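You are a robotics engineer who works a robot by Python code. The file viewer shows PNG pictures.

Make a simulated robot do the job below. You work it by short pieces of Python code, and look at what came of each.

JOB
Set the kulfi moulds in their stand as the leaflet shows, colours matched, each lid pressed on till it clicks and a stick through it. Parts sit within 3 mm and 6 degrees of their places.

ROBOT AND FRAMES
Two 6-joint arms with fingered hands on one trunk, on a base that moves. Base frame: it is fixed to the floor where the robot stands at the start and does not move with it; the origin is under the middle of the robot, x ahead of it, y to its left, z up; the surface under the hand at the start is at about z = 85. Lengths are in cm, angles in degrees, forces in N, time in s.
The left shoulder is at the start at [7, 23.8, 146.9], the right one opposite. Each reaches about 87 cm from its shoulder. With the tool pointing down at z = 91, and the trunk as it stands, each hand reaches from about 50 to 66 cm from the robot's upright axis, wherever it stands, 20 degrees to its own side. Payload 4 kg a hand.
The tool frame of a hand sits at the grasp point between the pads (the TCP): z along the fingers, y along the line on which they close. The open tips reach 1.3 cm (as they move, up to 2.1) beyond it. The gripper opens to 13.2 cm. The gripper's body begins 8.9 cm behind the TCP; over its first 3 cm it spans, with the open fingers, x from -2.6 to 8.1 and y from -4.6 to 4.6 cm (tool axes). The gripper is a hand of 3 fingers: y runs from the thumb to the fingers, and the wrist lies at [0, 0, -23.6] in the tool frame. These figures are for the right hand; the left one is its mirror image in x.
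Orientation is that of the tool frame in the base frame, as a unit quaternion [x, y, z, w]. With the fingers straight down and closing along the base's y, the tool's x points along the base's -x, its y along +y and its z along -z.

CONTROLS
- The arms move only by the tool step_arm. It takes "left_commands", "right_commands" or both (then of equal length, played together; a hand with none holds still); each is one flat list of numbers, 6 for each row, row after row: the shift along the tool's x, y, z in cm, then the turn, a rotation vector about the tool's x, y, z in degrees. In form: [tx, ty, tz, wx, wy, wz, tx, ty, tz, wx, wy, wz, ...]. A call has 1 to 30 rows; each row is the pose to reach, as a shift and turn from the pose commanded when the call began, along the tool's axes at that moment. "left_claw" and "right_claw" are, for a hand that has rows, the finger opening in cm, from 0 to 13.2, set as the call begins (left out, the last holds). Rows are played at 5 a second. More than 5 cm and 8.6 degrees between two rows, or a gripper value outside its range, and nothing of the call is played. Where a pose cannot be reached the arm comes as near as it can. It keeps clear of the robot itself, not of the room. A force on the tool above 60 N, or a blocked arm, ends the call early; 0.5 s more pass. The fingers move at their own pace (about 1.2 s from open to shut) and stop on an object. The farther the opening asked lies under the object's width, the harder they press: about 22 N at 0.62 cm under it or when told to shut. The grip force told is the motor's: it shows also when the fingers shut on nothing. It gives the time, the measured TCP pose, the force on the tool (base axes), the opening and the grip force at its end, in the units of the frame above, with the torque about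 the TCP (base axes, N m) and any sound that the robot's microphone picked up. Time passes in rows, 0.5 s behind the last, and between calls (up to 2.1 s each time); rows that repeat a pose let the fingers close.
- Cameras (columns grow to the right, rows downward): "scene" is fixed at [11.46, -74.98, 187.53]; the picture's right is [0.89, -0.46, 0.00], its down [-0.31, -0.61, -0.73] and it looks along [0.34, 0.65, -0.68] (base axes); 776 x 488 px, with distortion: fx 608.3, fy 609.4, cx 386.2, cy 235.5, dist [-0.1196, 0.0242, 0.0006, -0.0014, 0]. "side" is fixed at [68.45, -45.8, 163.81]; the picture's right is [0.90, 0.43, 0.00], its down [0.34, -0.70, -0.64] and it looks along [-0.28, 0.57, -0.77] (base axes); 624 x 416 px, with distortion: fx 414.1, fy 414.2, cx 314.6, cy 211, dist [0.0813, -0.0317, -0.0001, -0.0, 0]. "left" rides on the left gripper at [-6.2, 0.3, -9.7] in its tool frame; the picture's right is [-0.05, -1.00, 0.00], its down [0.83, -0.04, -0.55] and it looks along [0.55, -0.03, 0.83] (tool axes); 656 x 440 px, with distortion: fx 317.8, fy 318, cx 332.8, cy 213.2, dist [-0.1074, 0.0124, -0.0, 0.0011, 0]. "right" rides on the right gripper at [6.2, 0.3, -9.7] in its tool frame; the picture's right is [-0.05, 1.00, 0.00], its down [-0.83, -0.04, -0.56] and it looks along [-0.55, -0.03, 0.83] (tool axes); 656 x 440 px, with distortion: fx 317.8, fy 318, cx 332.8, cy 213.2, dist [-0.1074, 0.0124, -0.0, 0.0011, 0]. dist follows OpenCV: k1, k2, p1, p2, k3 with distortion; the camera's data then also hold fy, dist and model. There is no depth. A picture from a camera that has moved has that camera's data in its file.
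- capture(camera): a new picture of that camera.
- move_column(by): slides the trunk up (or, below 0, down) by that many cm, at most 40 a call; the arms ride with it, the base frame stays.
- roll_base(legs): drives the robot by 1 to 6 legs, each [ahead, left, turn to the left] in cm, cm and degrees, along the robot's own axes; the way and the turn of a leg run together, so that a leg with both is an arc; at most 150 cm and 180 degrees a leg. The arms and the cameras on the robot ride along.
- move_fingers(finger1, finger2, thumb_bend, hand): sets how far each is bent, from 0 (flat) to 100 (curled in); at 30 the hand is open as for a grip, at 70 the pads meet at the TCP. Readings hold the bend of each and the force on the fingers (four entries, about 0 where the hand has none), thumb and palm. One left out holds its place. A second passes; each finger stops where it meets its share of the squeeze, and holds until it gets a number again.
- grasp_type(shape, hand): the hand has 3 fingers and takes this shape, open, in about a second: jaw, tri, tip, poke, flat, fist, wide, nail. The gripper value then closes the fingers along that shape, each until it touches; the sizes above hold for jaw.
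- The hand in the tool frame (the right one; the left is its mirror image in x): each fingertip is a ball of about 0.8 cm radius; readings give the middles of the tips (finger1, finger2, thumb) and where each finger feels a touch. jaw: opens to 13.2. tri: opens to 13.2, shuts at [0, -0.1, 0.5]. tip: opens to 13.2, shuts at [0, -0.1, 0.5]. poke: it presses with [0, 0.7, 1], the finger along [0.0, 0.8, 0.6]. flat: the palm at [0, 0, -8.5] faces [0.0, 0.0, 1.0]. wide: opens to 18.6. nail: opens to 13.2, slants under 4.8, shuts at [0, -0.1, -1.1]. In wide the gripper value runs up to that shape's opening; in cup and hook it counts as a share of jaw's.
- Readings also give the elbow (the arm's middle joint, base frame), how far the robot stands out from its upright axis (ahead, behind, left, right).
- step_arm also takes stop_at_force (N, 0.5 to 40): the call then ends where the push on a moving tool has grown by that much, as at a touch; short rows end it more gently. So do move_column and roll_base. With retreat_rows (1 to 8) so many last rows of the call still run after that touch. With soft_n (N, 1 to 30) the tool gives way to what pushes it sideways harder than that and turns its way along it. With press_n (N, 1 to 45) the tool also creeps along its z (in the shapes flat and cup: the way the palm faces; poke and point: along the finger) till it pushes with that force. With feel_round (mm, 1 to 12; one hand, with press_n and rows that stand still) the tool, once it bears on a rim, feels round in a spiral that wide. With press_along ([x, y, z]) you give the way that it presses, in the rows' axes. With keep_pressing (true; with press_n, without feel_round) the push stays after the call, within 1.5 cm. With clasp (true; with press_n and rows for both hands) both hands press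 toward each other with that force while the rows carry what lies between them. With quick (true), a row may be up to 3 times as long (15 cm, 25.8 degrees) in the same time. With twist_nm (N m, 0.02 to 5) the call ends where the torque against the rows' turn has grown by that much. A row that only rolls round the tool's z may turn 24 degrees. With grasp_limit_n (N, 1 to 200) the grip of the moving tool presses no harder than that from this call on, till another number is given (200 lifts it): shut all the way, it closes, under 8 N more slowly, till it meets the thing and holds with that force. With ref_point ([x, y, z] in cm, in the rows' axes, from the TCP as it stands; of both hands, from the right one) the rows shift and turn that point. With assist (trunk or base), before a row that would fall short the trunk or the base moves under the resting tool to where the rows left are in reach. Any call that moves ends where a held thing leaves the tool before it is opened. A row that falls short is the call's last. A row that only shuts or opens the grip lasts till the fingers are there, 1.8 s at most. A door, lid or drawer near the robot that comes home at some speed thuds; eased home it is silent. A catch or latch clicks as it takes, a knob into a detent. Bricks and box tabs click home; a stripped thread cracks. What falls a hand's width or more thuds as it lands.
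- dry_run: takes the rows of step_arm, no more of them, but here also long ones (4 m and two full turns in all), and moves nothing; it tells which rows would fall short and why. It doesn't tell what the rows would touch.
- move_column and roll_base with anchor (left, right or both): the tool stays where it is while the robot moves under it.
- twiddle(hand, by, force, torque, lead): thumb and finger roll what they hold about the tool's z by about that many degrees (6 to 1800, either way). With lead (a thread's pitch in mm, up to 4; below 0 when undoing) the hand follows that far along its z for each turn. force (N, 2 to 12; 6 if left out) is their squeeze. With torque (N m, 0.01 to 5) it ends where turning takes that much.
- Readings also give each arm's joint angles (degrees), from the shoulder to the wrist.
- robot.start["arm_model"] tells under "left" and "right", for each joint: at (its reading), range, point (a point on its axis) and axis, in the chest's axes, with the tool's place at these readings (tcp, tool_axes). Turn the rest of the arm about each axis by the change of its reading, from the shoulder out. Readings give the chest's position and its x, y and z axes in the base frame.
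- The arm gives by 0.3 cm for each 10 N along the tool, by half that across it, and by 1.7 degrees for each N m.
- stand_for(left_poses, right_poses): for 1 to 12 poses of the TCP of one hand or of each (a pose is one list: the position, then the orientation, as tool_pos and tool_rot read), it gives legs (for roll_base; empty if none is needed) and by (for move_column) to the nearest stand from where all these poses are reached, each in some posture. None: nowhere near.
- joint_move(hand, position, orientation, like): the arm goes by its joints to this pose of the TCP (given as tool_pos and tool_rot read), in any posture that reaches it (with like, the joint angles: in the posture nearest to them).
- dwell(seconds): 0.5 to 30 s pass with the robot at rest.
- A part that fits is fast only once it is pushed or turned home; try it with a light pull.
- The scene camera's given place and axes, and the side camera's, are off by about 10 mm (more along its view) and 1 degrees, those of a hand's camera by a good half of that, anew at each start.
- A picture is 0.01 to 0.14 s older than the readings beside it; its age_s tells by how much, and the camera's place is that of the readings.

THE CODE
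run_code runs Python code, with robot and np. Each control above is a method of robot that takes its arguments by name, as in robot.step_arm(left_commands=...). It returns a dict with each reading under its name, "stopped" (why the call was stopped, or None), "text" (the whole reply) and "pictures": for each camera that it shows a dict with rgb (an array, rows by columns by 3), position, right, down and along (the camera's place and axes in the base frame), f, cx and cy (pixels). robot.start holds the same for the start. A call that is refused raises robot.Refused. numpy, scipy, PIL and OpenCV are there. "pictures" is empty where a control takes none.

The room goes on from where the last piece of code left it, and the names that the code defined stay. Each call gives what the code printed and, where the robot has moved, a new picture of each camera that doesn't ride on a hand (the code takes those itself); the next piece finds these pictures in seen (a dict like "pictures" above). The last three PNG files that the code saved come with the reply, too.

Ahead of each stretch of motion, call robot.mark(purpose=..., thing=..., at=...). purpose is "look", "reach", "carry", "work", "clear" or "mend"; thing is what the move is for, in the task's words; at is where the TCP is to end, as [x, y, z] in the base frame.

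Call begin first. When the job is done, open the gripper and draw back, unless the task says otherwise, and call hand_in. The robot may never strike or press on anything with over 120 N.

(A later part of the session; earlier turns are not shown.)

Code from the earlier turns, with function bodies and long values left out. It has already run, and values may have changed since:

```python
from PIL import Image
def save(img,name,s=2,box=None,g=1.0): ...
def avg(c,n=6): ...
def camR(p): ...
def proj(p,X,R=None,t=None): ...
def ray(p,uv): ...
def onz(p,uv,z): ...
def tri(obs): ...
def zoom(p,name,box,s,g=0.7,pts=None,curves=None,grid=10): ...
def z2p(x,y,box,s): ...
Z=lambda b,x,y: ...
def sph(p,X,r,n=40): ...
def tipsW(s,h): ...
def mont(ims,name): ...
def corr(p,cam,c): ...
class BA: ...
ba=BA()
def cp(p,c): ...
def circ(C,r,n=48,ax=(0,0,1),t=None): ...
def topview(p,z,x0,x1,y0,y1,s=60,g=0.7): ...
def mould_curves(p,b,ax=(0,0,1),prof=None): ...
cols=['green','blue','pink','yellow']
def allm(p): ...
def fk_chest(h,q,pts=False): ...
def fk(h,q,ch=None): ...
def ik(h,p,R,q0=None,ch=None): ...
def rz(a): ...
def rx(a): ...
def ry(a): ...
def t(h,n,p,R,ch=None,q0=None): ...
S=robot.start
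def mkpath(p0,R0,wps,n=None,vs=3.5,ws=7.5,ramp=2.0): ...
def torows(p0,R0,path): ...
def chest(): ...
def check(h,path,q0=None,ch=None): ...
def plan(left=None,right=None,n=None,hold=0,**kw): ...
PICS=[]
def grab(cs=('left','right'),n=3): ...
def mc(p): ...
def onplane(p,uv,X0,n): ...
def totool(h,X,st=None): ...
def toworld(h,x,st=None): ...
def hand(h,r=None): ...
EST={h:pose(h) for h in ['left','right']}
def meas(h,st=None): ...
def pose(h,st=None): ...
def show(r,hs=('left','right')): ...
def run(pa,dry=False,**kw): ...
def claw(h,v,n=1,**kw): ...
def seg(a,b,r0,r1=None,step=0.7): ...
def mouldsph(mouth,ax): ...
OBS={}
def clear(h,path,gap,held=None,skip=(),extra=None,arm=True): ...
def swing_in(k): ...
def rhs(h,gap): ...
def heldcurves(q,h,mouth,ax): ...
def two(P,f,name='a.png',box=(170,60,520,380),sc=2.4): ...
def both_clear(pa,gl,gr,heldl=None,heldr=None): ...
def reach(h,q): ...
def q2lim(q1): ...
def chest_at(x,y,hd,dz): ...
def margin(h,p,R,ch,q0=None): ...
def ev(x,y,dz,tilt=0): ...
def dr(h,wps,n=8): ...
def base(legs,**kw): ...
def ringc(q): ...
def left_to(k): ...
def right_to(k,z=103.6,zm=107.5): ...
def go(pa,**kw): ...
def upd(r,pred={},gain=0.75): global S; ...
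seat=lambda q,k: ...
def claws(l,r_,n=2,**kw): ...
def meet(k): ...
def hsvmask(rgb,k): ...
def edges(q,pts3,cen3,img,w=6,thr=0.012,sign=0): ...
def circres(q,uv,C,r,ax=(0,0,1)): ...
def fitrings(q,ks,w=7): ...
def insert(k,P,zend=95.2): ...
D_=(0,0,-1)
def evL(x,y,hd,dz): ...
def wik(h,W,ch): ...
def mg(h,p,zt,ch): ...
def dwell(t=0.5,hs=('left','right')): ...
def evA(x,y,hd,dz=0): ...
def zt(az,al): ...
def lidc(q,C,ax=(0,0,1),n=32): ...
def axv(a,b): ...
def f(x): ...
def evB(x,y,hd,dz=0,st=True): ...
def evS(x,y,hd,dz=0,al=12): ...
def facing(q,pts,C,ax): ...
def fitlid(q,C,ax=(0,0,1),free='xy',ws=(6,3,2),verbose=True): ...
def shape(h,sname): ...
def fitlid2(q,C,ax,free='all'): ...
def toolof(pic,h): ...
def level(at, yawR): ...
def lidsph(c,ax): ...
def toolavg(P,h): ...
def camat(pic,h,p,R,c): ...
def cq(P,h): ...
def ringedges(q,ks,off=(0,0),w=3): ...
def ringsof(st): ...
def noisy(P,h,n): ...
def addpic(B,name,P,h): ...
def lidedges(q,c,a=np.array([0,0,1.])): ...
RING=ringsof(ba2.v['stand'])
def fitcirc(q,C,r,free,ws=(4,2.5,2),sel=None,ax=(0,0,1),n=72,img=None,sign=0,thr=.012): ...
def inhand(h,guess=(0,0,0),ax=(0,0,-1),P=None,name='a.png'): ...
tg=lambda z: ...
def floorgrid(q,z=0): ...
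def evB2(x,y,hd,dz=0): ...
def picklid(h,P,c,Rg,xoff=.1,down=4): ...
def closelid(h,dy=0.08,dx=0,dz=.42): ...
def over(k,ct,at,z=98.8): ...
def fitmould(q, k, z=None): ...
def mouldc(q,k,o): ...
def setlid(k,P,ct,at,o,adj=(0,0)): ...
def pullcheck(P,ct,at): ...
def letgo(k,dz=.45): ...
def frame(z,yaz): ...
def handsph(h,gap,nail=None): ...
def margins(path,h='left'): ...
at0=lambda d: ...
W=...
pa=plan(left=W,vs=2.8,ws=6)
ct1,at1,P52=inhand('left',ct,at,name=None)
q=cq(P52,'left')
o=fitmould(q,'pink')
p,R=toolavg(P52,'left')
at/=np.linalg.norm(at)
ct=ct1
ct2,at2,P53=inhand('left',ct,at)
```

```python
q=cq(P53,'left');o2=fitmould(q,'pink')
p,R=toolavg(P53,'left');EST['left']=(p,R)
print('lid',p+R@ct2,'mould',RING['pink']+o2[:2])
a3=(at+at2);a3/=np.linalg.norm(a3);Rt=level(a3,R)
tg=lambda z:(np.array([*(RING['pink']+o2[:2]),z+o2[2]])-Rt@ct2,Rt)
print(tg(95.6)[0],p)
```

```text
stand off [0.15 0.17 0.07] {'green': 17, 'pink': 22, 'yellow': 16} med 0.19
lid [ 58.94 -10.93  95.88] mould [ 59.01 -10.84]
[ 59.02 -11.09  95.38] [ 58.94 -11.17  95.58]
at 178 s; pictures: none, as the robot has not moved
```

```python
r=go({'left':[tg(z) for z in(95.65,95.4,95.15,94.9,94.7)]},stop_at_force=5.5);hand('left')
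ct2,at2,P54=inhand('left',ct,at)
```

```text
t 180.0 stopped stopped in row 5 (left hand): the force on the tool changed by as much as was asked; the commanded pose now lies on the row's line, as far along as the tool got
  left [ 59.06 -10.91  95.13] est [ 59.06 -10.91  95.13] z [-0.013, -0.064, -0.998] F [1.0, 0.4, 2.0] T [-0.01, -0.02, 0.0] gap 3.95 grip 6.1 q [ 37.  15.   0.  48.  15. -84. -29.]
  extra {'heard': 'snap', 'stopped in row 5 (left hand)': "the force on the tool changed by as much as was asked; the commanded pose now lies on the row's line, as far along as the tool got"}
  tips [[-1.18, 2.74, -1.07], [1.17, 2.68, -1.01], [0.03, -3.12, -1.22]] ff [3.5, 2.9, 0.0, 0.1, 5.7, 0.1] {'left_touch': [[-0.89, 2.12, -0.97], [0.81, 2.19, -1.01], [0.02, -2.47, -1.17]]}
  lid [ 59.   -10.68  95.39] [0.006, 0.001, 1.0] n 131 med 0.16
  lid in tool [ 0.03 -0.23 -0.4 ] [-0.024, 0.059, -0.998]
at 180 s; pictures: scene, side, a.png
```

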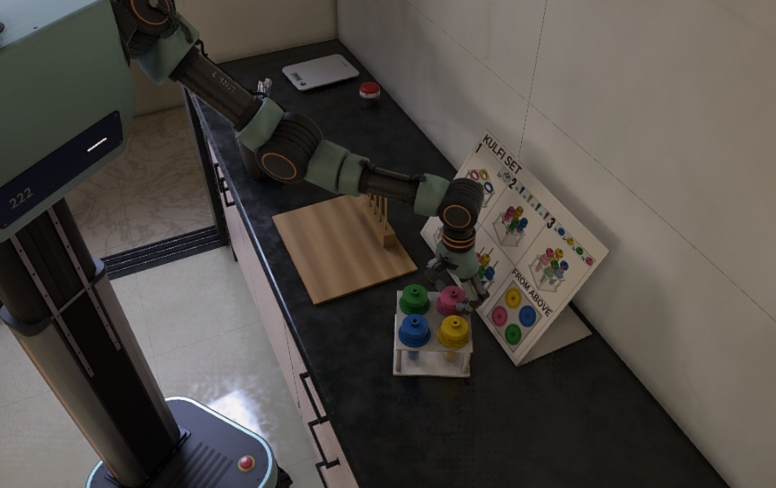

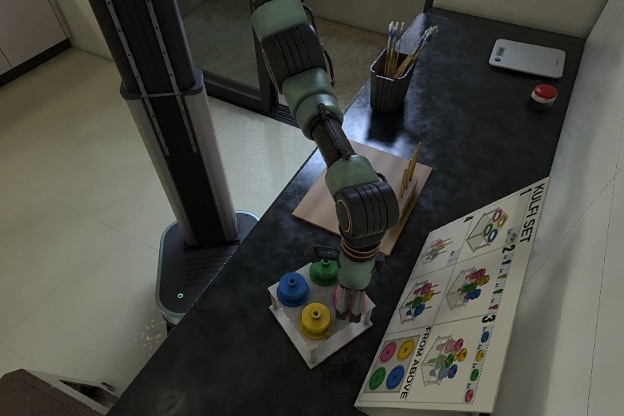

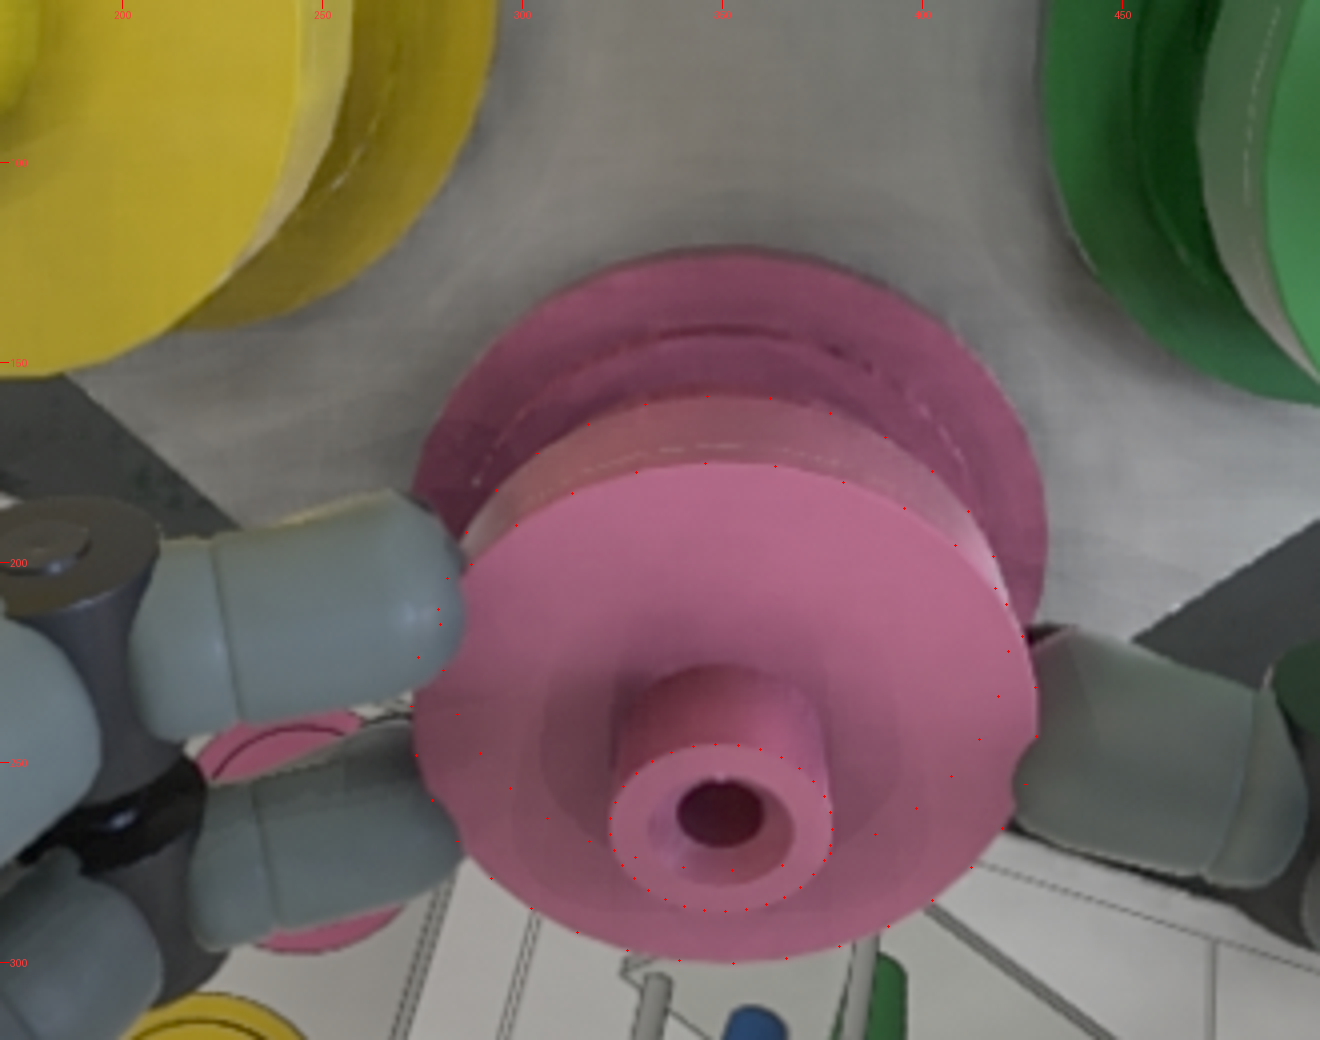

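```python
p,R,P55=pullcheck(P54,ct2,at2)
```

```text
t 181.4 stopped None
  left [ 59.07 -10.93  95.52] est [ 59.07 -10.93  95.55] z [-0.013, -0.064, -0.998] F [0.1, 0.2, -0.7] T [-0.04, 0.0, -0.01] gap 3.93 grip 5.9 q [ 36.  15.   0.  50.  15. -85. -29.]
at 181 s; pictures: scene, side, a.png
```

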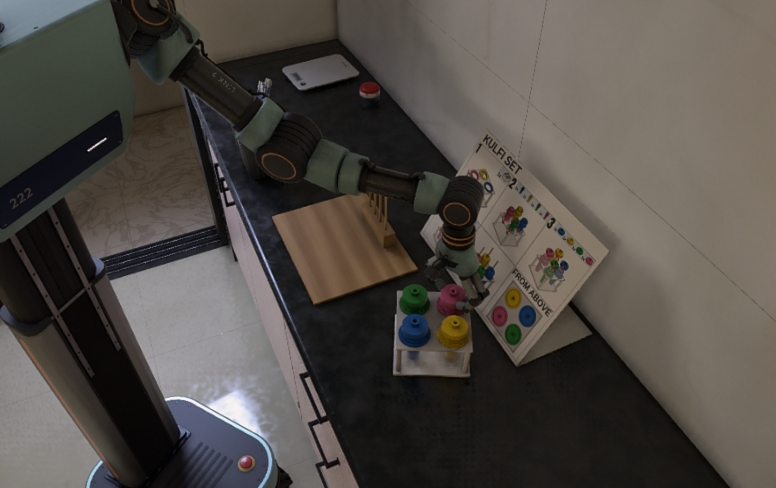

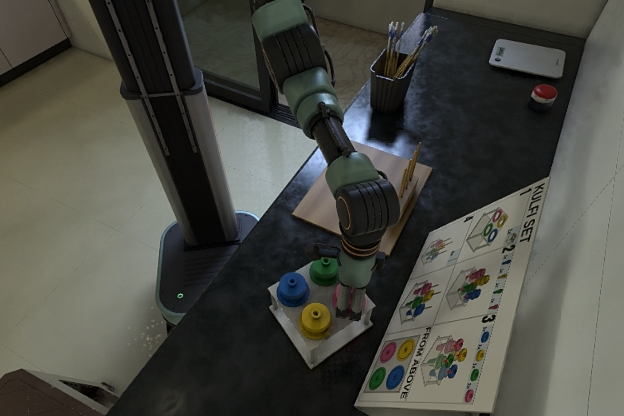

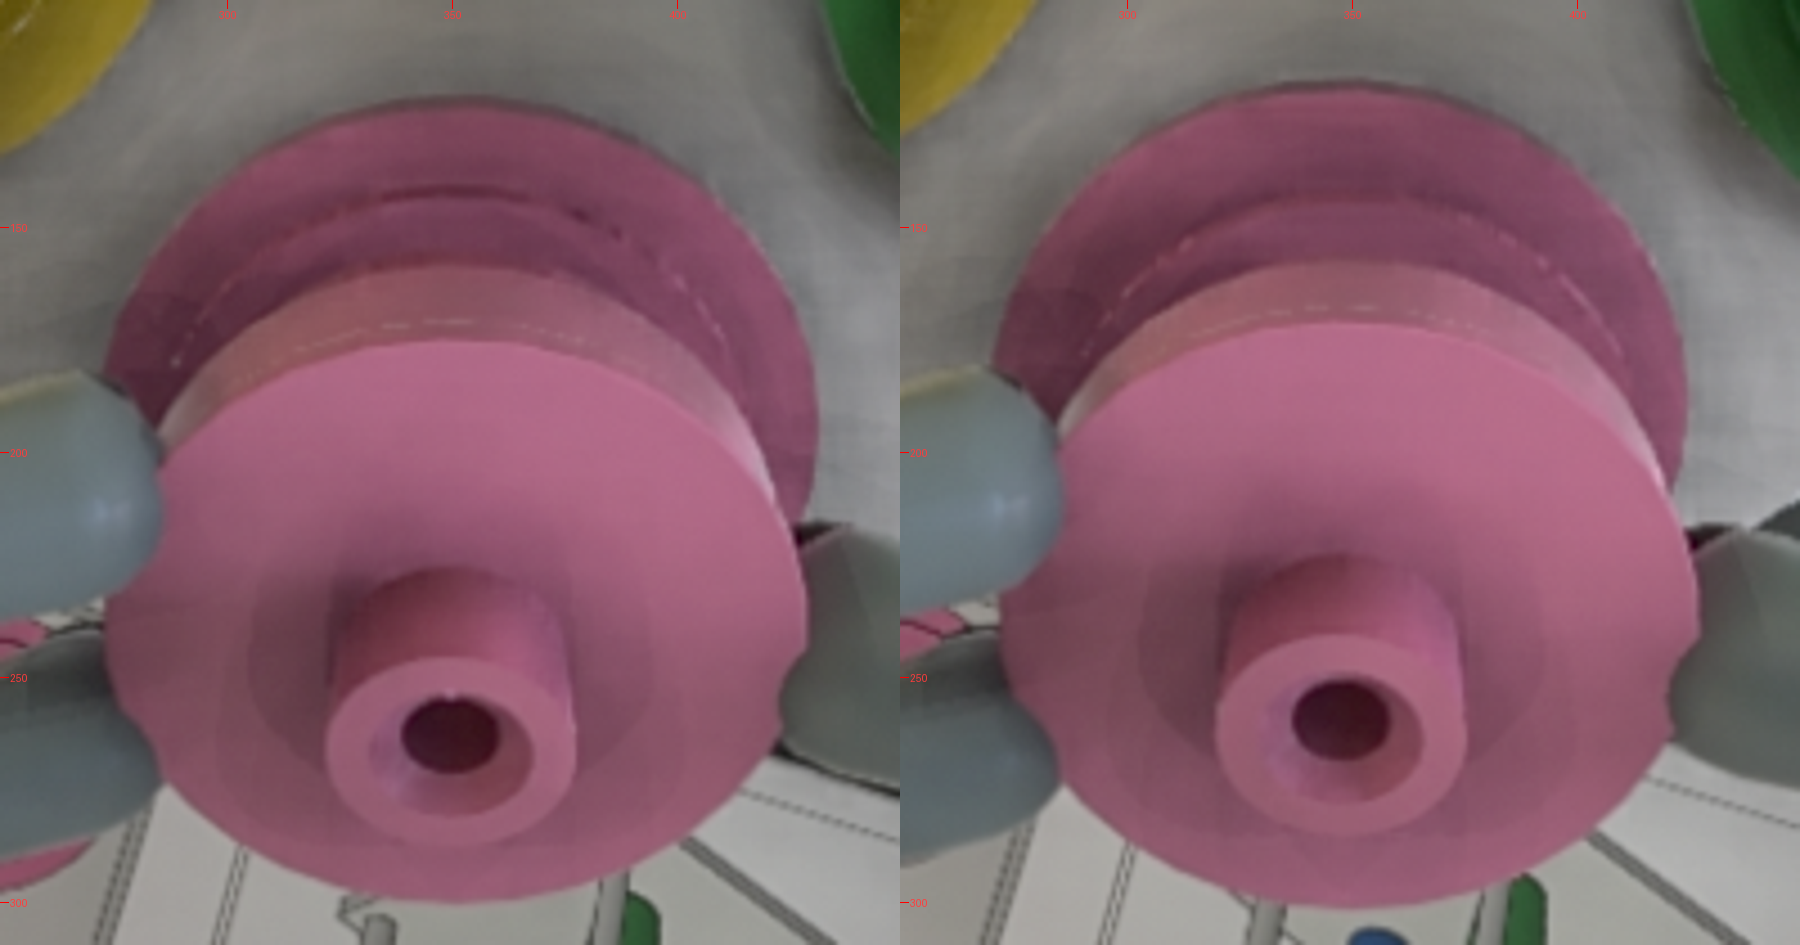

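```python
letgo('pink',dz=.42)
P56=grab(['left','scene','side'])
mont([[zoom(P56['left'],None,(0,200,656,440),2.5,grid=50)]],'a.png')
print(len(PICS), [ (i,[k for k in P if k!='S'],round(P['S']['t'],1) if 't' in P['S'] else None) for i,P in enumerate(PICS)])
```

```text
t 182.0 stopped None
  left [ 58.92 -10.94  95.21] est [ 58.96 -10.94  95.19] z [-0.014, -0.062, -0.998] F [0.6, -0.2, 0.0] T [-0.04, 0.02, 0.01] gap 3.93 grip 5.8 q [ 37.  15.   0.  49.  15. -84. -29.]
t 183.4 stopped None
  left [ 58.95 -10.92  95.18] est [ 58.95 -10.92  95.18] z [-0.014, -0.062, -0.998] F [0.2, 0.1, 0.0] T [-0.03, 0.03, 0.01] gap 5.66 grip 0.1 q [ 37.  15.   0.  49.  15. -84. -29.]
  extra {'left_mean force': [-0.36, 0.07, 0.22], 'right_mean force': [0.05, -0.19, -0.01]}
  tips [[-1.17, 3.72, -0.51], [1.22, 3.73, -0.49], [-0.01, -3.75, -0.58]] ff [0.0, 0.0, 0.0, 0.1, 0.0, 0.0] {}
57 [(0, ['left', 'right', 'scene', 'side'], 4.2), (1, ['left'], 7.2), (2, ['left', 'right'], 10.8), (3, ['left', 'right'], 13.6), (4, ['left', 'right', 'scene', 'side'], 16.5), (5, ['left', 'right', 'scene', 'side'], 20.9), (6, ['right', 'side'], 24.9), (7, ['left', 'right'], 31.1), (8, ['left', 'right'], 38.2), (9, ['right', 'side'], 42.3), (10, ['left', 'right'], 49.5), (11, ['left', 'right'], 56.5), (12, ['right', 'side'], 60.5), (13, ['left', 'right', 'scene', 'side'], 66.4), (14, ['left', 'right'], 75.4), (15, ['right', 'side'], 79.5), (16, ['right', 'side'], 83.6), (17, ['right', 'side'], 85.7), (18, ['right'], 87.3), (19, ['right'], 89.2), (20, ['right'], 91.0), (21, ['right', 'side'], 92.4), (22, ['right', 'side', 'scene'], 94.3), (23, ['right', 'side', 'scene'], 94.8), (24, ['right'], 97.2), (25, ['right'], 98.9), (26, ['right'], 99.6), (27, ['right'], 100.5), (28, ['right'], 102.5), (29, ['right'],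 105.2), (30, ['right'], 108.3), (31, ['right'], 109.5), (32, ['right'], 110.6), (33, ['right', 'side', 'scene'], 114.6), (34, ['left'], 117.9), (35, ['left'], 120.0), (36, ['left'], 121.8), (37, ['left'], 122.9), (38, ['left'], 128.2), (39, ['left'], 130.5), (40, ['left'], 133.8), (41, ['left'], 134.6), (42, ['left'], 142.2), (43, ['left'], 144.5), (44, ['left'], 147.8), (45, ['scene', 'side', 'left'], 147.8), (46, ['left'], 154.3), (47, ['left'], 157.6), (48, ['left'], 159.0), (49, ['left'], 166.2), (50, ['left'], 168.6), (51, ['left'], 171.2), (52, ['left'], 175.4), (53, ['left'], 178.3), (54, ['left'], 180.0), (55, ['left'], 181.4), (56, ['left', 'scene', 'side'], 183.4)]
at 183 s; pictures: scene, side, a.png
```

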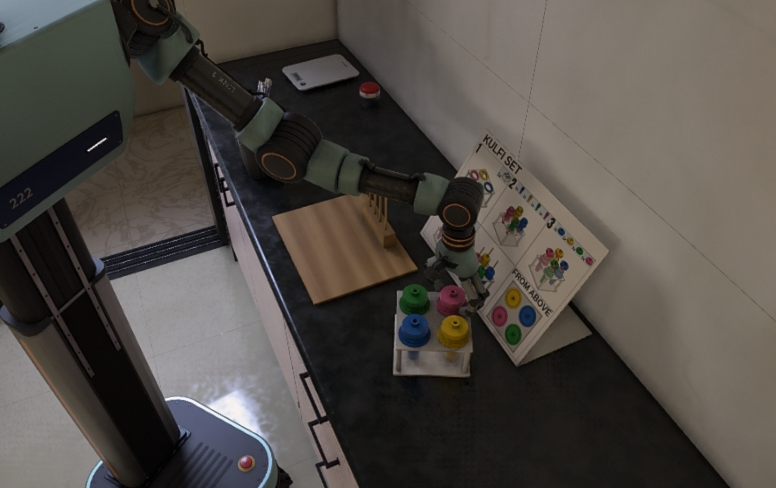

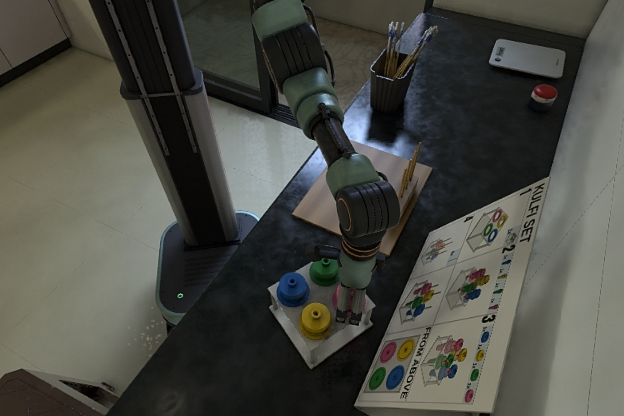

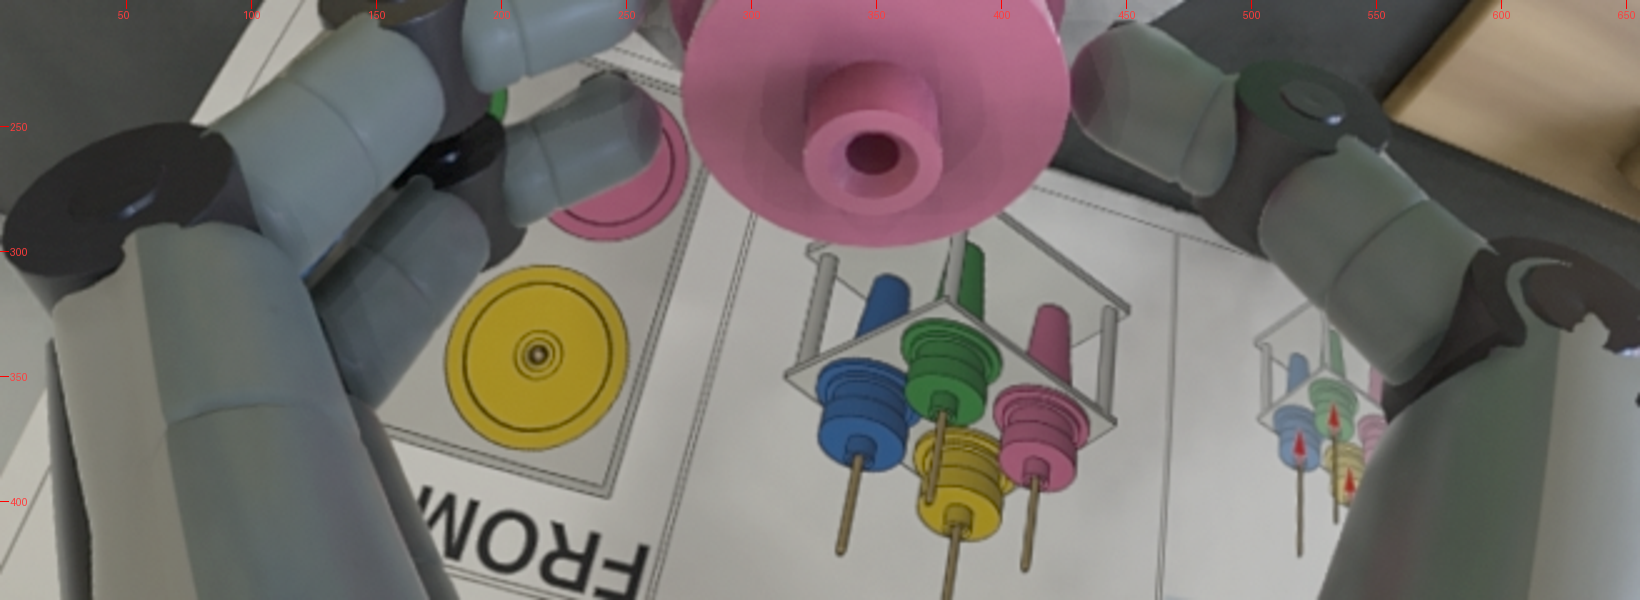

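```python
AZ=list(range(-105,61,15))
print('az     ',AZ)
for dz in (0,-15,10):
  ch=chest_at(-5.54,17.08,-55.4,dz)
  print('dz',dz)
  for k,xy,zs in [('s1',ba.v['s1'][:2],(99.7,105)),('s4',ba.v['s4'][:2],(99.7,105))]+[(k,RING[k],(100,112)) for k in cols]:
    print('%-7s'%k,[int(min(mg('left',[*xy,z],zt(az,15),ch) for z in zs)) for az in AZ])
print({k:v for k,v in S.items() if 'chest' in k or 'stands' in k or 'column' in k or 'base' in k})
```

```text
az      [-105, -90, -75, -60, -45, -30, -15, 0, 15, 30, 45, 60]
dz 0
s1      [-7, 1, 0, -4, -5, -4, 0, 2, 6, 10, 8, 1]
s4      [-4, 5, 1, 0, 0, 1, 5, 8, 10, 13, 10, 2]
green   [10, 10, 10, 8, 7, 7, -1, -7, -8, -6, -5, -10]
blue    [14, 12, 10, 8, 8, -5, -13, -16, -14, -8, -9, -13]
pink    [1, 11, 13, 12, 11, 11, 7, 1, 0, -5, -10, -15]
yellow  [4, 12, 14, 12, 12, 4, -3, -6, -5, -9, -14, -18]
dz -15
s1      [-8, -11, -14, -15, -15, -14, -13, -10, -7, -2, -6, -10]
s4      [-9, -12, -14, -15, -14, -12, -8, -4, 2, 5, 1, -5]
green   [-4, -6, -6, -4, 0, 1, -9, -17, -16, -10, -1, -6]
blue    [8, 6, 3, 2, 1, -16, -28, -28, -23, -13, -4, -9]
pink    [8, 4, 3, 6, 4, 5, 5, -2, -2, 2, 3, -8]
yellow  [12, 11, 8, 6, 6, 1, -9, -12, -7, 0, -7, -12]
dz 10
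s1      [-13, -10, -6, 2, 5, 4, 5, 7, 10, 13, 12, 6]
s4      [-11, -7, -2, 8, 7, 7, 9, 11, 14, 12, 7, -4]
green   [-5, 6, 11, 13, 13, 10, 2, -2, -4, -8, -12, -16]
blue    [-4, 7, 12, 14, 8, 0, -6, -9, -9, -12, -16, -19]
pink    [-10, -6, 2, 8, 10, 9, 6, -4, -8, -12, -16, -20]
yellow  [-9, -6, 3, 7, 8, 5, -4, -7, -11, -16, -20, -24]
{'stands out': [67.6, 25.4, 42.6, 45.2], 'chest position': [-5.23, 17.03, 146.85], 'chest axes': [[0.5697, -0.8218, -0.0027], [0.8218, 0.5697, 0.0001], [0.0014, -0.0022, 1.0]]}
at 183 s; pictures: none, as the robot has not moved
```

```python
print(S['trunk travel left (down, up)'],S['robot x, y, heading'])
AL=12
def ev2(x,y,hd,dz=0,h='left'):
    ch=chest_at(x,y,hd,dz);best=[]
    T={}
    for k,xy,zs in [('s1',ba.v['s1'][:2],(99.7,106)),('s4',ba.v['s4'][:2],(99.7,106))]+[(k,RING[k],(100,113)) for k in cols]:
        T[k]=np.array([min(mg(h,[*xy,z],zt(az,AL),ch) for z in zs) for az in AZ2])
    M=np.min(list(T.values()),axis=0);i=M.argmax()
    return M[i],AZ2[i],T
AZ2=list(range(-75,-19,5))
res=[]
for x in range(-24,5,4):
  for y in range(3,34,4):
    for hd in range(-80,1,10):
      for dz in(2,-6):
        m,az,T=ev2(x,y,hd,dz);res.append((round(m,1),x,y,hd,dz,az))
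res.sort(reverse=True);print(res[:25])
print(sorted([r for r in res if abs(r[1]+5.5)+abs(r[2]-17)<9],reverse=True)[:10])
```

```text
[-91.4, 2.6] [-5.54, 17.08, -55.4]
[(np.float64(8.7), -20, 3, -40, 2, -20), (np.float64(8.5), -8, 15, -40, 2, -65), (np.float64(8.1), -4, 15, -40, 2, -75), (np.float64(8.1), -12, 11, -40, 2, -50), (np.float64(8.1), -16, 7, -40, 2, -35), (np.float64(8.0), -20, 3, -30, -6, -40), (np.float64(7.9), -8, 11, -30, -6, -75), (np.float64(7.9), -16, 7, -30, -6, -55), (np.float64(7.8), 0, 3, -30, 2, -65), (np.float64(7.7), -16, 11, -40, 2, -40), (np.float64(7.6), -8, 11, -40, 2, -60), (np.float64(7.6), -16, 3, -40, 2, -25), (np.float64(7.5), -20, 7, -30, -6, -45), (np.float64(7.4), -12, 7, -40, 2, -45), (np.float64(7.3), -4, 11, -40, 2, -70), (np.float64(7.3), -12, 15, -40, 2, -55), (np.float64(7.3), -16, 11, -30, -6, -60), (np.float64(7.2), 0, 15, -40, 2, -75), (np.float64(7.1), -4, 19, -40, 2, -75), (np.float64(7.1), -12, 7, -30, -6, -65), (np.float64(7.0), 4, 3, -30, 2, -70), (np.float64(7.0), -12, 19, -50, 2, -60), (np.float64(7.0), -12, 11, -30, -6, -65), (np.float64(7.0), -16, 15, -50, 2, -50), (np.float64(7.0), -20, 11, -50, 2, -35)]
[(np.float64(8.5), -8, 15, -40, 2, -65), (np.float64(8.1), -4, 15, -40, 2, -75), (np.float64(7.9), -8, 11, -30, -6, -75), (np.float64(7.6), -8, 11, -40, 2, -60), (np.float64(7.3), -4, 11, -40, 2, -70), (np.float64(7.3), -12, 15, -40, 2, -55), (np.float64(7.2), 0, 15, -40, 2, -75), (np.float64(7.1), -4, 19, -40, 2, -75), (np.float64(7.0), -12, 19, -50, 2, -60), (np.float64(6.7), -8, 23, -50, 2, -70)]
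at 183 s; pictures: none, as the robot has not moved
```

```python
def RS(az,al):return frame(zt(az,al),az+90)
ch2=chest_at(-11,12,-40,0)
m,az,T=ev2(-11,12,-40,0);print(AZ2);[print('%-7s'%k,v.round(0)) for k,v in T.items()]
Rs=RS(-50,12);print(Rs.round(2))
for nm,pp in [('s1',[*ba.v['s1'][:2],99.9]),('s1up',[*ba.v['s1'][:2],106]),('s4',[*ba.v['s4'][:2],99.9]),('mid',[54,5,110])]+[(k+str(z),[*RING[k],z]) for k in cols for z in(100.3,113)]:
    out=[]
    for q0 in([10,20,0,70,15,40,0],[10,20,0,70,100,-60,-100],[10,20,0,70,-100,-60,100],[10,20,0,70,-70,60,70],[10,20,0,70,70,60,-70]):
        qq,e=ik('left',np.array(pp),Rs,q0,ch2)
        if e<.05 and not any(np.abs(qq-x).max()<2 for x in out):out.append(qq)
    print(nm,[x.round(0).astype(int).tolist() for x in out])
```

```text
[-75, -70, -65, -60, -55, -50, -45, -40, -35, -30, -25, -20]
s1      [-5. -1.  5.  7.  7.  6.  6.  6.  6.  6.  7.  7.]
s4      [ 5.  9.  9.  9.  9.  9. 10. 10. 10. 11. 11. 11.]
green   [15. 14. 13. 13. 12. 11. 11. 11. 10.  6.  2. -2.]
blue    [ 15.  14.  13.  13.  11.   8.   4.  -1.  -5.  -9. -12. -15.]
pink    [ 6.  9. 11. 12. 13. 14. 15. 14. 12.  9.  6.  3.]
yellow  [ 8. 10. 11. 12. 13. 10.  7.  4.  1. -2. -5. -7.]
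[[-0.13  0.77  0.63]
 [ 0.16  0.64 -0.75]
 [-0.98  0.   -0.21]]
s1 [[-21, 48, 0, 60, 0, 43, 135]]
s1up [[-36, 61, 0, 76, 26, 37, 123]]
s4 [[-17, 41, 0, 70, -8, 30, 136]]
mid [[-21, 38, 0, 105, 53, -3, 73]]
green100.3 [[-3, 9, 0, 80, 102, -11, -6]]
green113 [[-6, 14, 0, 106, 30, -22, 74]]
blue100.3 [[-1, -2, 0, 79, 89, -9, -3]]
blue113 [[-4, -2, 0, 104, 22, -25, 65]]
pink100.3 [[11, 9, 0, 63, 111, -14, -15], [11, 9, 0, 63, -69, 14, 165]]
pink113 [[7, 13, 0, 91, 38, -22, 64]]
yellow100.3 [[13, 0, 0, 62, 107, -10, -19], [13, 0, 0, 62, -73, 10, 161]]
yellow113 [[9, 0, 0, 90, 26, -23, 64]]
at 183 s; pictures: none, as the robot has not moved
```

```python
def mg2(p,z_,ch,h='left'):
    o,e=wik(h,np.array(p)-23.6*z_,ch)
    if o is None:return e-3,0
    (q1,q2,q4),f=o;q6=np.degrees(np.arccos(np.clip(f@z_,-1,1)))
    return min(q2-q2lim(q1),(114.5-q6)/1.5,(q4-20)/3,(q1+60)/3,(140-q4)/3,(80-q2)/3),q6
def ev3(x,y,hd,dz,azp,azi,al=6):
    ch=chest_at(x,y,hd,dz);M=[]
    pts=[([*ba.v[k][:2],z],azp) for k in('s1','s4') for z in(100,105.5)]
    pts+=[([55,y_,z],azp+(azi-azp)*u) for y_,z,u in((20,106.5,.15),(12,108.5,.4),(4,111,.7),(-3,113,.9))]
    pts+=[([*RING[k],z],azi) for k in cols for z in(100.4,106,113)]
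    M=np.array([mg2(p,zt(az,al),ch) for p,az in pts]);return M[:,0].min(),M[:,1].min()
res=[]
for x in range(-26,3,4):
  for y in range(3,48,4):
    for hd in range(-90,-10,8):
      for dz in(2,-8):
        for azp,azi in((-45,-45),(-30,-30),(-30,-45),(-60,-48),(25,-30),(-75,-100)):
          m,s=ev3(x,y,hd,dz,azp,azi);res.append((round(min(m,(s-8)/2),1),round(m,1),round(s),x,y,hd,dz,azp,azi))
res.sort(reverse=True)
for r_ in res[:30]:print([float(v) for v in r_])
print([ (a,np.round(ev3(-5.54,17.08,-55.4,0,*a),1).tolist()) for a in((30,-45),(30,-50),(25,-100),(-90,-100))])
```

```text
[10.9, 10.9, 33.0, -10.0, 23.0, -66.0, 2.0, 25.0, -30.0]
[10.1, 10.1, 30.0, -14.0, 31.0, -66.0, -8.0, 25.0, -30.0]
[9.8, 9.8, 31.0, -14.0, 19.0, -66.0, 2.0, 25.0, -30.0]
[9.8, 9.8, 28.0, -18.0, 27.0, -66.0, -8.0, 25.0, -30.0]
[9.6, 9.6, 38.0, -10.0, 27.0, -74.0, 2.0, 25.0, -30.0]
[9.2, 9.7, 26.0, -10.0, 15.0, -58.0, 2.0, 25.0, -30.0]
[8.9, 8.9, 40.0, -6.0, 27.0, -74.0, 2.0, 25.0, -30.0]
[8.8, 8.8, 30.0, -18.0, 15.0, -66.0, 2.0, 25.0, -30.0]
[8.8, 8.8, 27.0, -18.0, 31.0, -66.0, -8.0, 25.0, -30.0]
[8.7, 9.2, 25.0, -14.0, 11.0, -58.0, 2.0, 25.0, -30.0]
[8.7, 8.7, 33.0, -10.0, 19.0, -66.0, 2.0, 25.0, -30.0]
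[8.7, 8.7, 28.0, -18.0, 19.0, -66.0, 2.0, 25.0, -30.0]
[8.6, 8.6, 40.0, -6.0, 31.0, -74.0, 2.0, 25.0, -30.0]
[8.5, 8.5, 33.0, -18.0, 23.0, -74.0, 2.0, 25.0, -30.0]
[8.4, 8.4, 31.0, -14.0, 27.0, -66.0, -8.0, 25.0, -30.0]
[8.3, 8.3, 31.0, -18.0, 35.0, -74.0, -8.0, 25.0, -30.0]
[8.3, 8.3, 30.0, -14.0, 23.0, -66.0, 2.0, 25.0, -30.0]
[8.2, 11.3, 24.0, -14.0, 15.0, -58.0, 2.0, 25.0, -30.0]
[8.2, 8.2, 42.0, -10.0, 31.0, -82.0, 2.0, 25.0, -30.0]
[8.2, 8.2, 26.0, -22.0, 15.0, -66.0, 2.0, 25.0, -30.0]
[8.1, 8.3, 24.0, -18.0, 7.0, -58.0, 2.0, 25.0, -30.0]
[8.1, 8.1, 36.0, -14.0, 23.0, -74.0, 2.0, 25.0, -30.0]
[8.0, 8.3, 24.0, -14.0, 19.0, -58.0, 2.0, 25.0, -30.0]
[8.0, 8.0, 27.0, -10.0, 11.0, -58.0, 2.0, 25.0, -30.0]
[7.9, 7.9, 32.0, -22.0, 19.0, -74.0, 2.0, 25.0, -30.0]
[7.9, 7.9, 25.0, -14.0, 23.0, -58.0, -8.0, 25.0, -30.0]
[7.8, 7.8, 35.0, -6.0, 19.0, -66.0, 2.0, 25.0, -30.0]
[7.8, 7.8, 35.0, -14.0, 27.0, -74.0, 2.0, 25.0, -30.0]
[7.7, 9.4, 23.0, -22.0, 27.0, -66.0, -8.0, 25.0, -30.0]
[7.6, 7.6, 32.0, -14.0, 15.0, -66.0, 2.0, 25.0, -30.0]
[((30, -45), [7.9, 10.1]), ((30, -50), [7.8, 5.0]), ((25, -100), [-4.3, 0.0]), ((-90, -100), [-6.1, 0.0])]
at 183 s; pictures: none, as the robot has not moved
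```

```python
res=[]
for x in np.arange(-16,-5,2):
  for y in np.arange(9,26,2):
    for hd in (-55.4,-59,-62,-66):
          m,s=ev3(x,y,hd,0,25,-33,9);res.append((round(min(m,(s-8)/2),1),round(m,1),round(s),x,y,hd))
res.sort(reverse=True)
for hd in (-55.4,-59,-62,-66):print([[float(v) for v in r_] for r_ in res if r_[5]==hd][:4])
Q=grab(['right']);Image.fromarray(Q['right']['rgb']).resize((1312,880)).save('a.png')
print(Q['right']['position'],Q['right']['along'],Q['right']['right'],S['right_elbow'])
```

```text
[[6.6, 6.8, 21.0, -8.0, 11.0, -55.4], [6.5, 6.8, 21.0, -10.0, 9.0, -55.4], [6.4, 7.2, 21.0, -8.0, 13.0, -55.4], [6.2, 7.6, 20.0, -10.0, 11.0, -55.4]]
[[7.6, 8.0, 23.0, -10.0, 15.0, -59.0], [7.4, 8.4, 23.0, -10.0, 17.0, -59.0], [7.3, 9.0, 23.0, -10.0, 19.0, -59.0], [7.3, 7.9, 23.0, -12.0, 13.0, -59.0]]
[[8.5, 9.3, 25.0, -10.0, 23.0, -62.0], [8.5, 9.1, 25.0, -10.0, 21.0, -62.0], [8.5, 8.5, 25.0, -10.0, 19.0, -62.0], [8.3, 8.7, 25.0, -12.0, 17.0, -62.0]]
[[9.7, 9.7, 28.0, -10.0, 25.0, -66.0], [9.4, 9.8, 27.0, -12.0, 23.0, -66.0], [9.3, 10.4, 27.0, -12.0, 25.0, -66.0], [9.1, 9.1, 29.0, -8.0, 25.0, -66.0]]
[-12.57 -37.23 110.79] [ 0.36 -0.56 -0.75] [0.85 0.53 0.01] [-29.42, -15.78, 118.96]
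at 183 s; pictures: a.png
```

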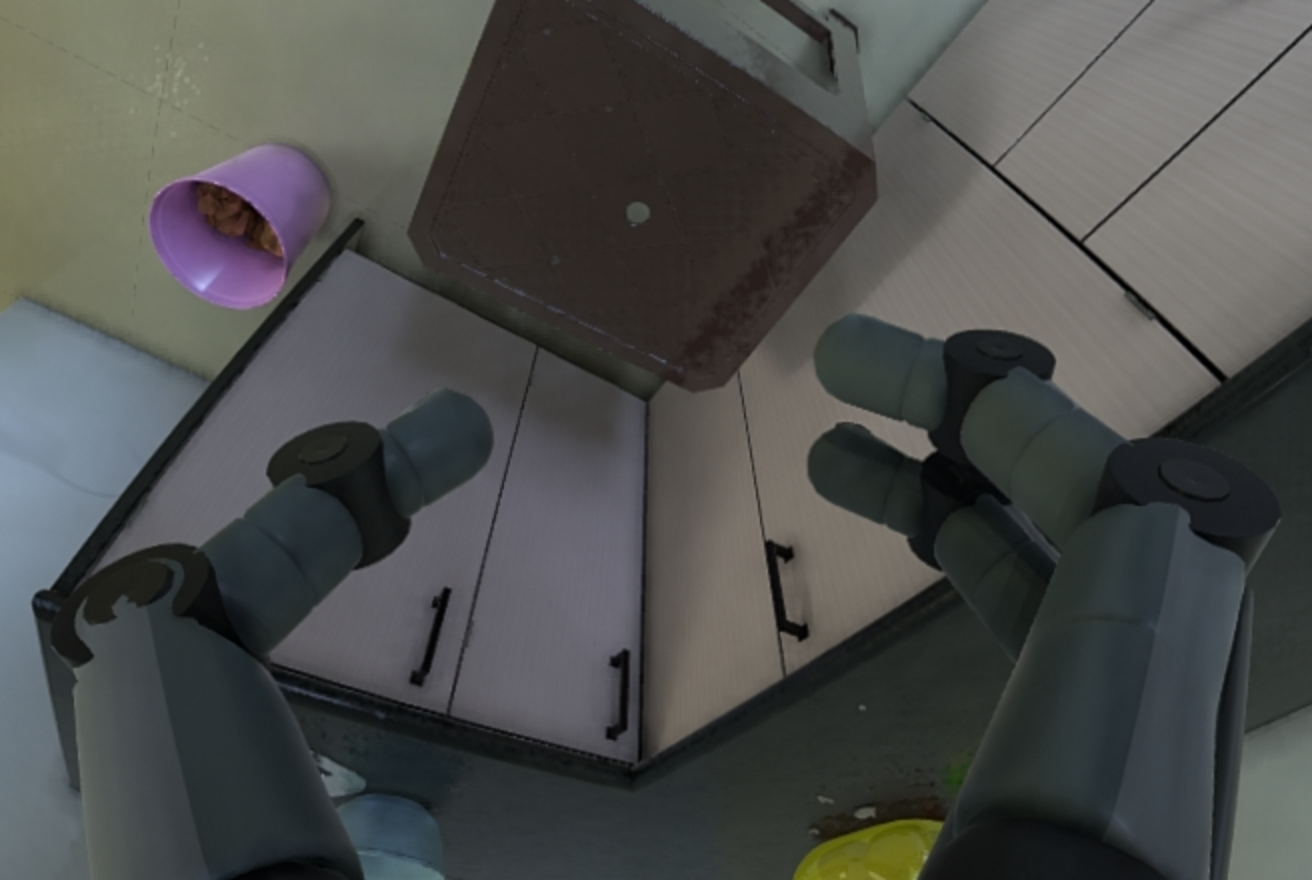

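```python
NB=(-10,22,-64);ch2=chest_at(*NB,0);AL=9
print(ev3(*NB,0,25,-33,AL))
for nm,pp,az in [('s1',[*ba.v['s1'][:2],99.9],25),('s1up',[*ba.v['s1'][:2],106],25),('s4',[*ba.v['s4'][:2],99.9],25),('s4pre',[52,14,101],25),('mid',[56,3,110],-5)]+[(k+str(z),[*RING[k],z],-33) for k in cols for z in(100.3,113)]:
    out=[]
    for q0 in([10,20,0,70,15,-40,0],[10,20,0,70,100,-60,-100],[10,20,0,70,-100,-60,100],[10,20,0,70,-70,60,70],[10,20,0,70,70,60,-70],[10,20,0,70,-70,-60,170],[10,20,0,70,-70,-60,-170]):
        qq,e=ik('left',np.array(pp),RS(az,AL),q0,ch2)
        if e<.05 and not any(np.abs(qq-x).max()<2 for x in out):out.append(qq)
    print(nm,[x.round(0).astype(int).tolist() for x in out])
```

```text
(np.float64(9.066373792205042), np.float64(26.572202097121345))
s1 [[-24, 29, 0, 87, 126, 84, 26], [-24, 29, 0, 87, -54, -84, -154]]
s1up [[-30, 37, 0, 101, 135, 92, 22], [-30, 37, 0, 101, -45, -92, -158]]
s4 [[-10, 19, 0, 80, 117, 83, 18], [-10, 19, 0, 80, -63, -83, -162]]
s4pre [[-11, 8, 0, 87, 106, 86, 14], [-11, 8, 0, 87, -74, -86, -166]]
mid [[-14, 16, 0, 105, 116, 64, -5]]
green100.3 [[-11, 11, 0, 84, 92, 30, 16], [-11, 11, 0, 84, -88, -30, -164]]
green113 [[-15, 18, 0, 111, 128, 40, -19], [-15, 18, 0, 111, -52, -40, 161]]
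blue100.3 [[-3, 2, 0, 79, 85, 30, 13], [-3, 2, 0, 79, -95, -30, -167]]
blue113 [[-7, 3, 0, 105, 122, 36, -29], [-7, 3, 0, 105, -58, -36, 151]]
pink100.3 [[1, 15, 0, 71, 91, 27, 20], [1, 15, 0, 71, -89, -27, -160]]
pink113 [[-4, 22, 0, 98, 134, 37, -20], [-4, 22, 0, 98, -46, -37, 160]]
yellow100.3 [[8, 7, 0, 65, 85, 28, 19], [8, 7, 0, 65, -95, -28, -161]]
yellow113 [[4, 10, 0, 93, 127, 35, -26], [4, 10, 0, 93, -53, -35, 154]]
at 183 s; pictures: none, as the robot has not moved
```

```python
p,R=pose('left')
robot.mark(purpose='clear',thing='pink lid',at=(p+[0,0,9]).tolist())
r=go(plan(left=[(p+[0,0,9],R)],vs=2.5,ramp=2))
assert r['stopped'] is None
x0,y0,h0=S['robot x, y, heading'];NB=(-10,22.5,-64)
d=rz(h0).T@np.array([NB[0]-x0,NB[1]-y0,0]);dh=NB[2]-h0
print(d,dh)
# the leg's way and turn run together (an arc): allow for half the turn
d2=rz(-dh/2)@d;print(d2)
```

```text
t 185.0 stopped None
  left [ 59.02 -10.88 104.05] est [ 59.   -10.89 104.08] z [-0.014, -0.062, -0.998] F [0.1, 0.1, -0.5] T [0.03, 0.0, 0.01] gap 5.68 grip 0.0 q [  36.   17.    0.   65.   17. -100.  -26.]
[-6.99 -0.59  0.  ] -8.600000000000001
[-6.93 -1.12  0.  ]
at 185 s; pictures: scene, side
```

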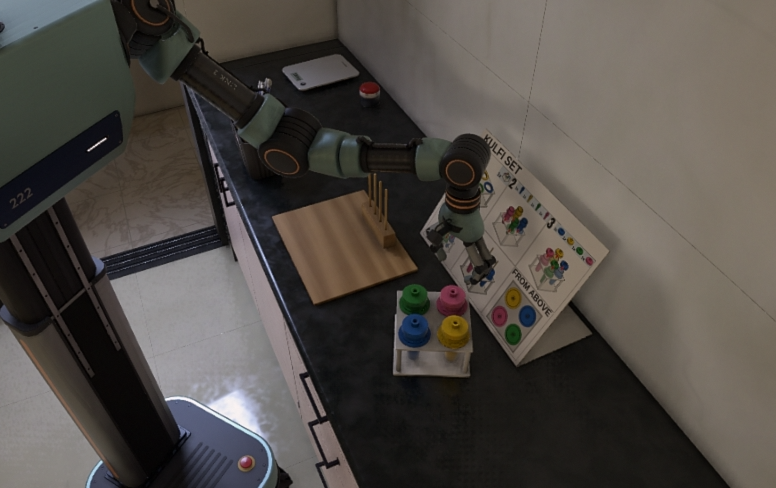

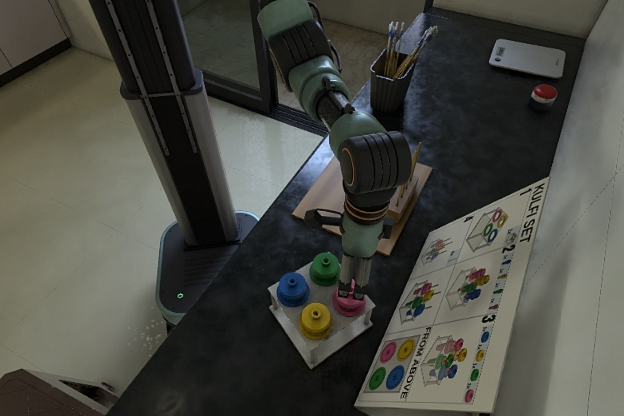

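```python
P57=grab(['left','side','scene']);q=cq(P57,'left');o=fitmould(q,'pink')
cv=[]
for k in cols:
    try:
        c_,a_=fitlid2(q,np.array([*(RING[k]+o[:2]),95.35]),np.array([0,0,1.]));print(k,c_[:2]-RING[k]-o[:2]);cv+=lidc(q,c_,a_)
    except Exception as e:print(k,e)
zoom(q,'a.png',(150,0,520,260),3.5,curves=cv,grid=50)
robot.mark(purpose='reach',thing='stick',at=[58.8,17.8,100.1])
r=base([[-6.95,-0.9,-8.6]])
```

```text
stand off [0.08 0.25 0.12] {'green': 22, 'pink': 34, 'yellow': 20} med 0.12
  lid [52.54 -7.06 95.52] [0.002, 0.002, 1.0] n 95 med 0.13
green [0.01 0.08]
blue need at least one array to concatenate
  lid [ 58.99 -10.61  95.48] [0.002, -0.006, 1.0] n 111 med 0.13
pink [0.04 0.15]
  lid [ 55.42 -17.33  95.35] [-0.007, -0.002, 1.0] n 86 med 0.15
yellow [ 0.08 -0.14]
t 186.6 stopped None
  left [ 49.63 -14.38 104.31] est [ 49.63 -14.38 104.31] z [-0.024, -0.06, -0.998] F [-0.4, 0.0, -0.5] T [-0.01, -0.04, -0.02] gap 5.68 grip 0.2 q [  36.   18.    0.   65.   18. -100.  -26.]
  right [-22.2  -36.69 102.11] est [-22.2  -36.69 102.11] z [0.067, -0.123, -0.99] F [0.2, -0.1, -0.2] T [-0.01, -0.02, -0.01] gap 5.91 grip 0.1 q [  8.  28.   0. 100.  28. -99. -85.]
[-10.03, 22.86, -63.7] [-9.95, 22.8, 146.9] [[0.4415, -0.8973, 0.0011], [0.8973, 0.4415, 0.0012], [-0.0015, 0.0004, 1.0]]
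at 187 s; pictures: scene, side, a.png
```

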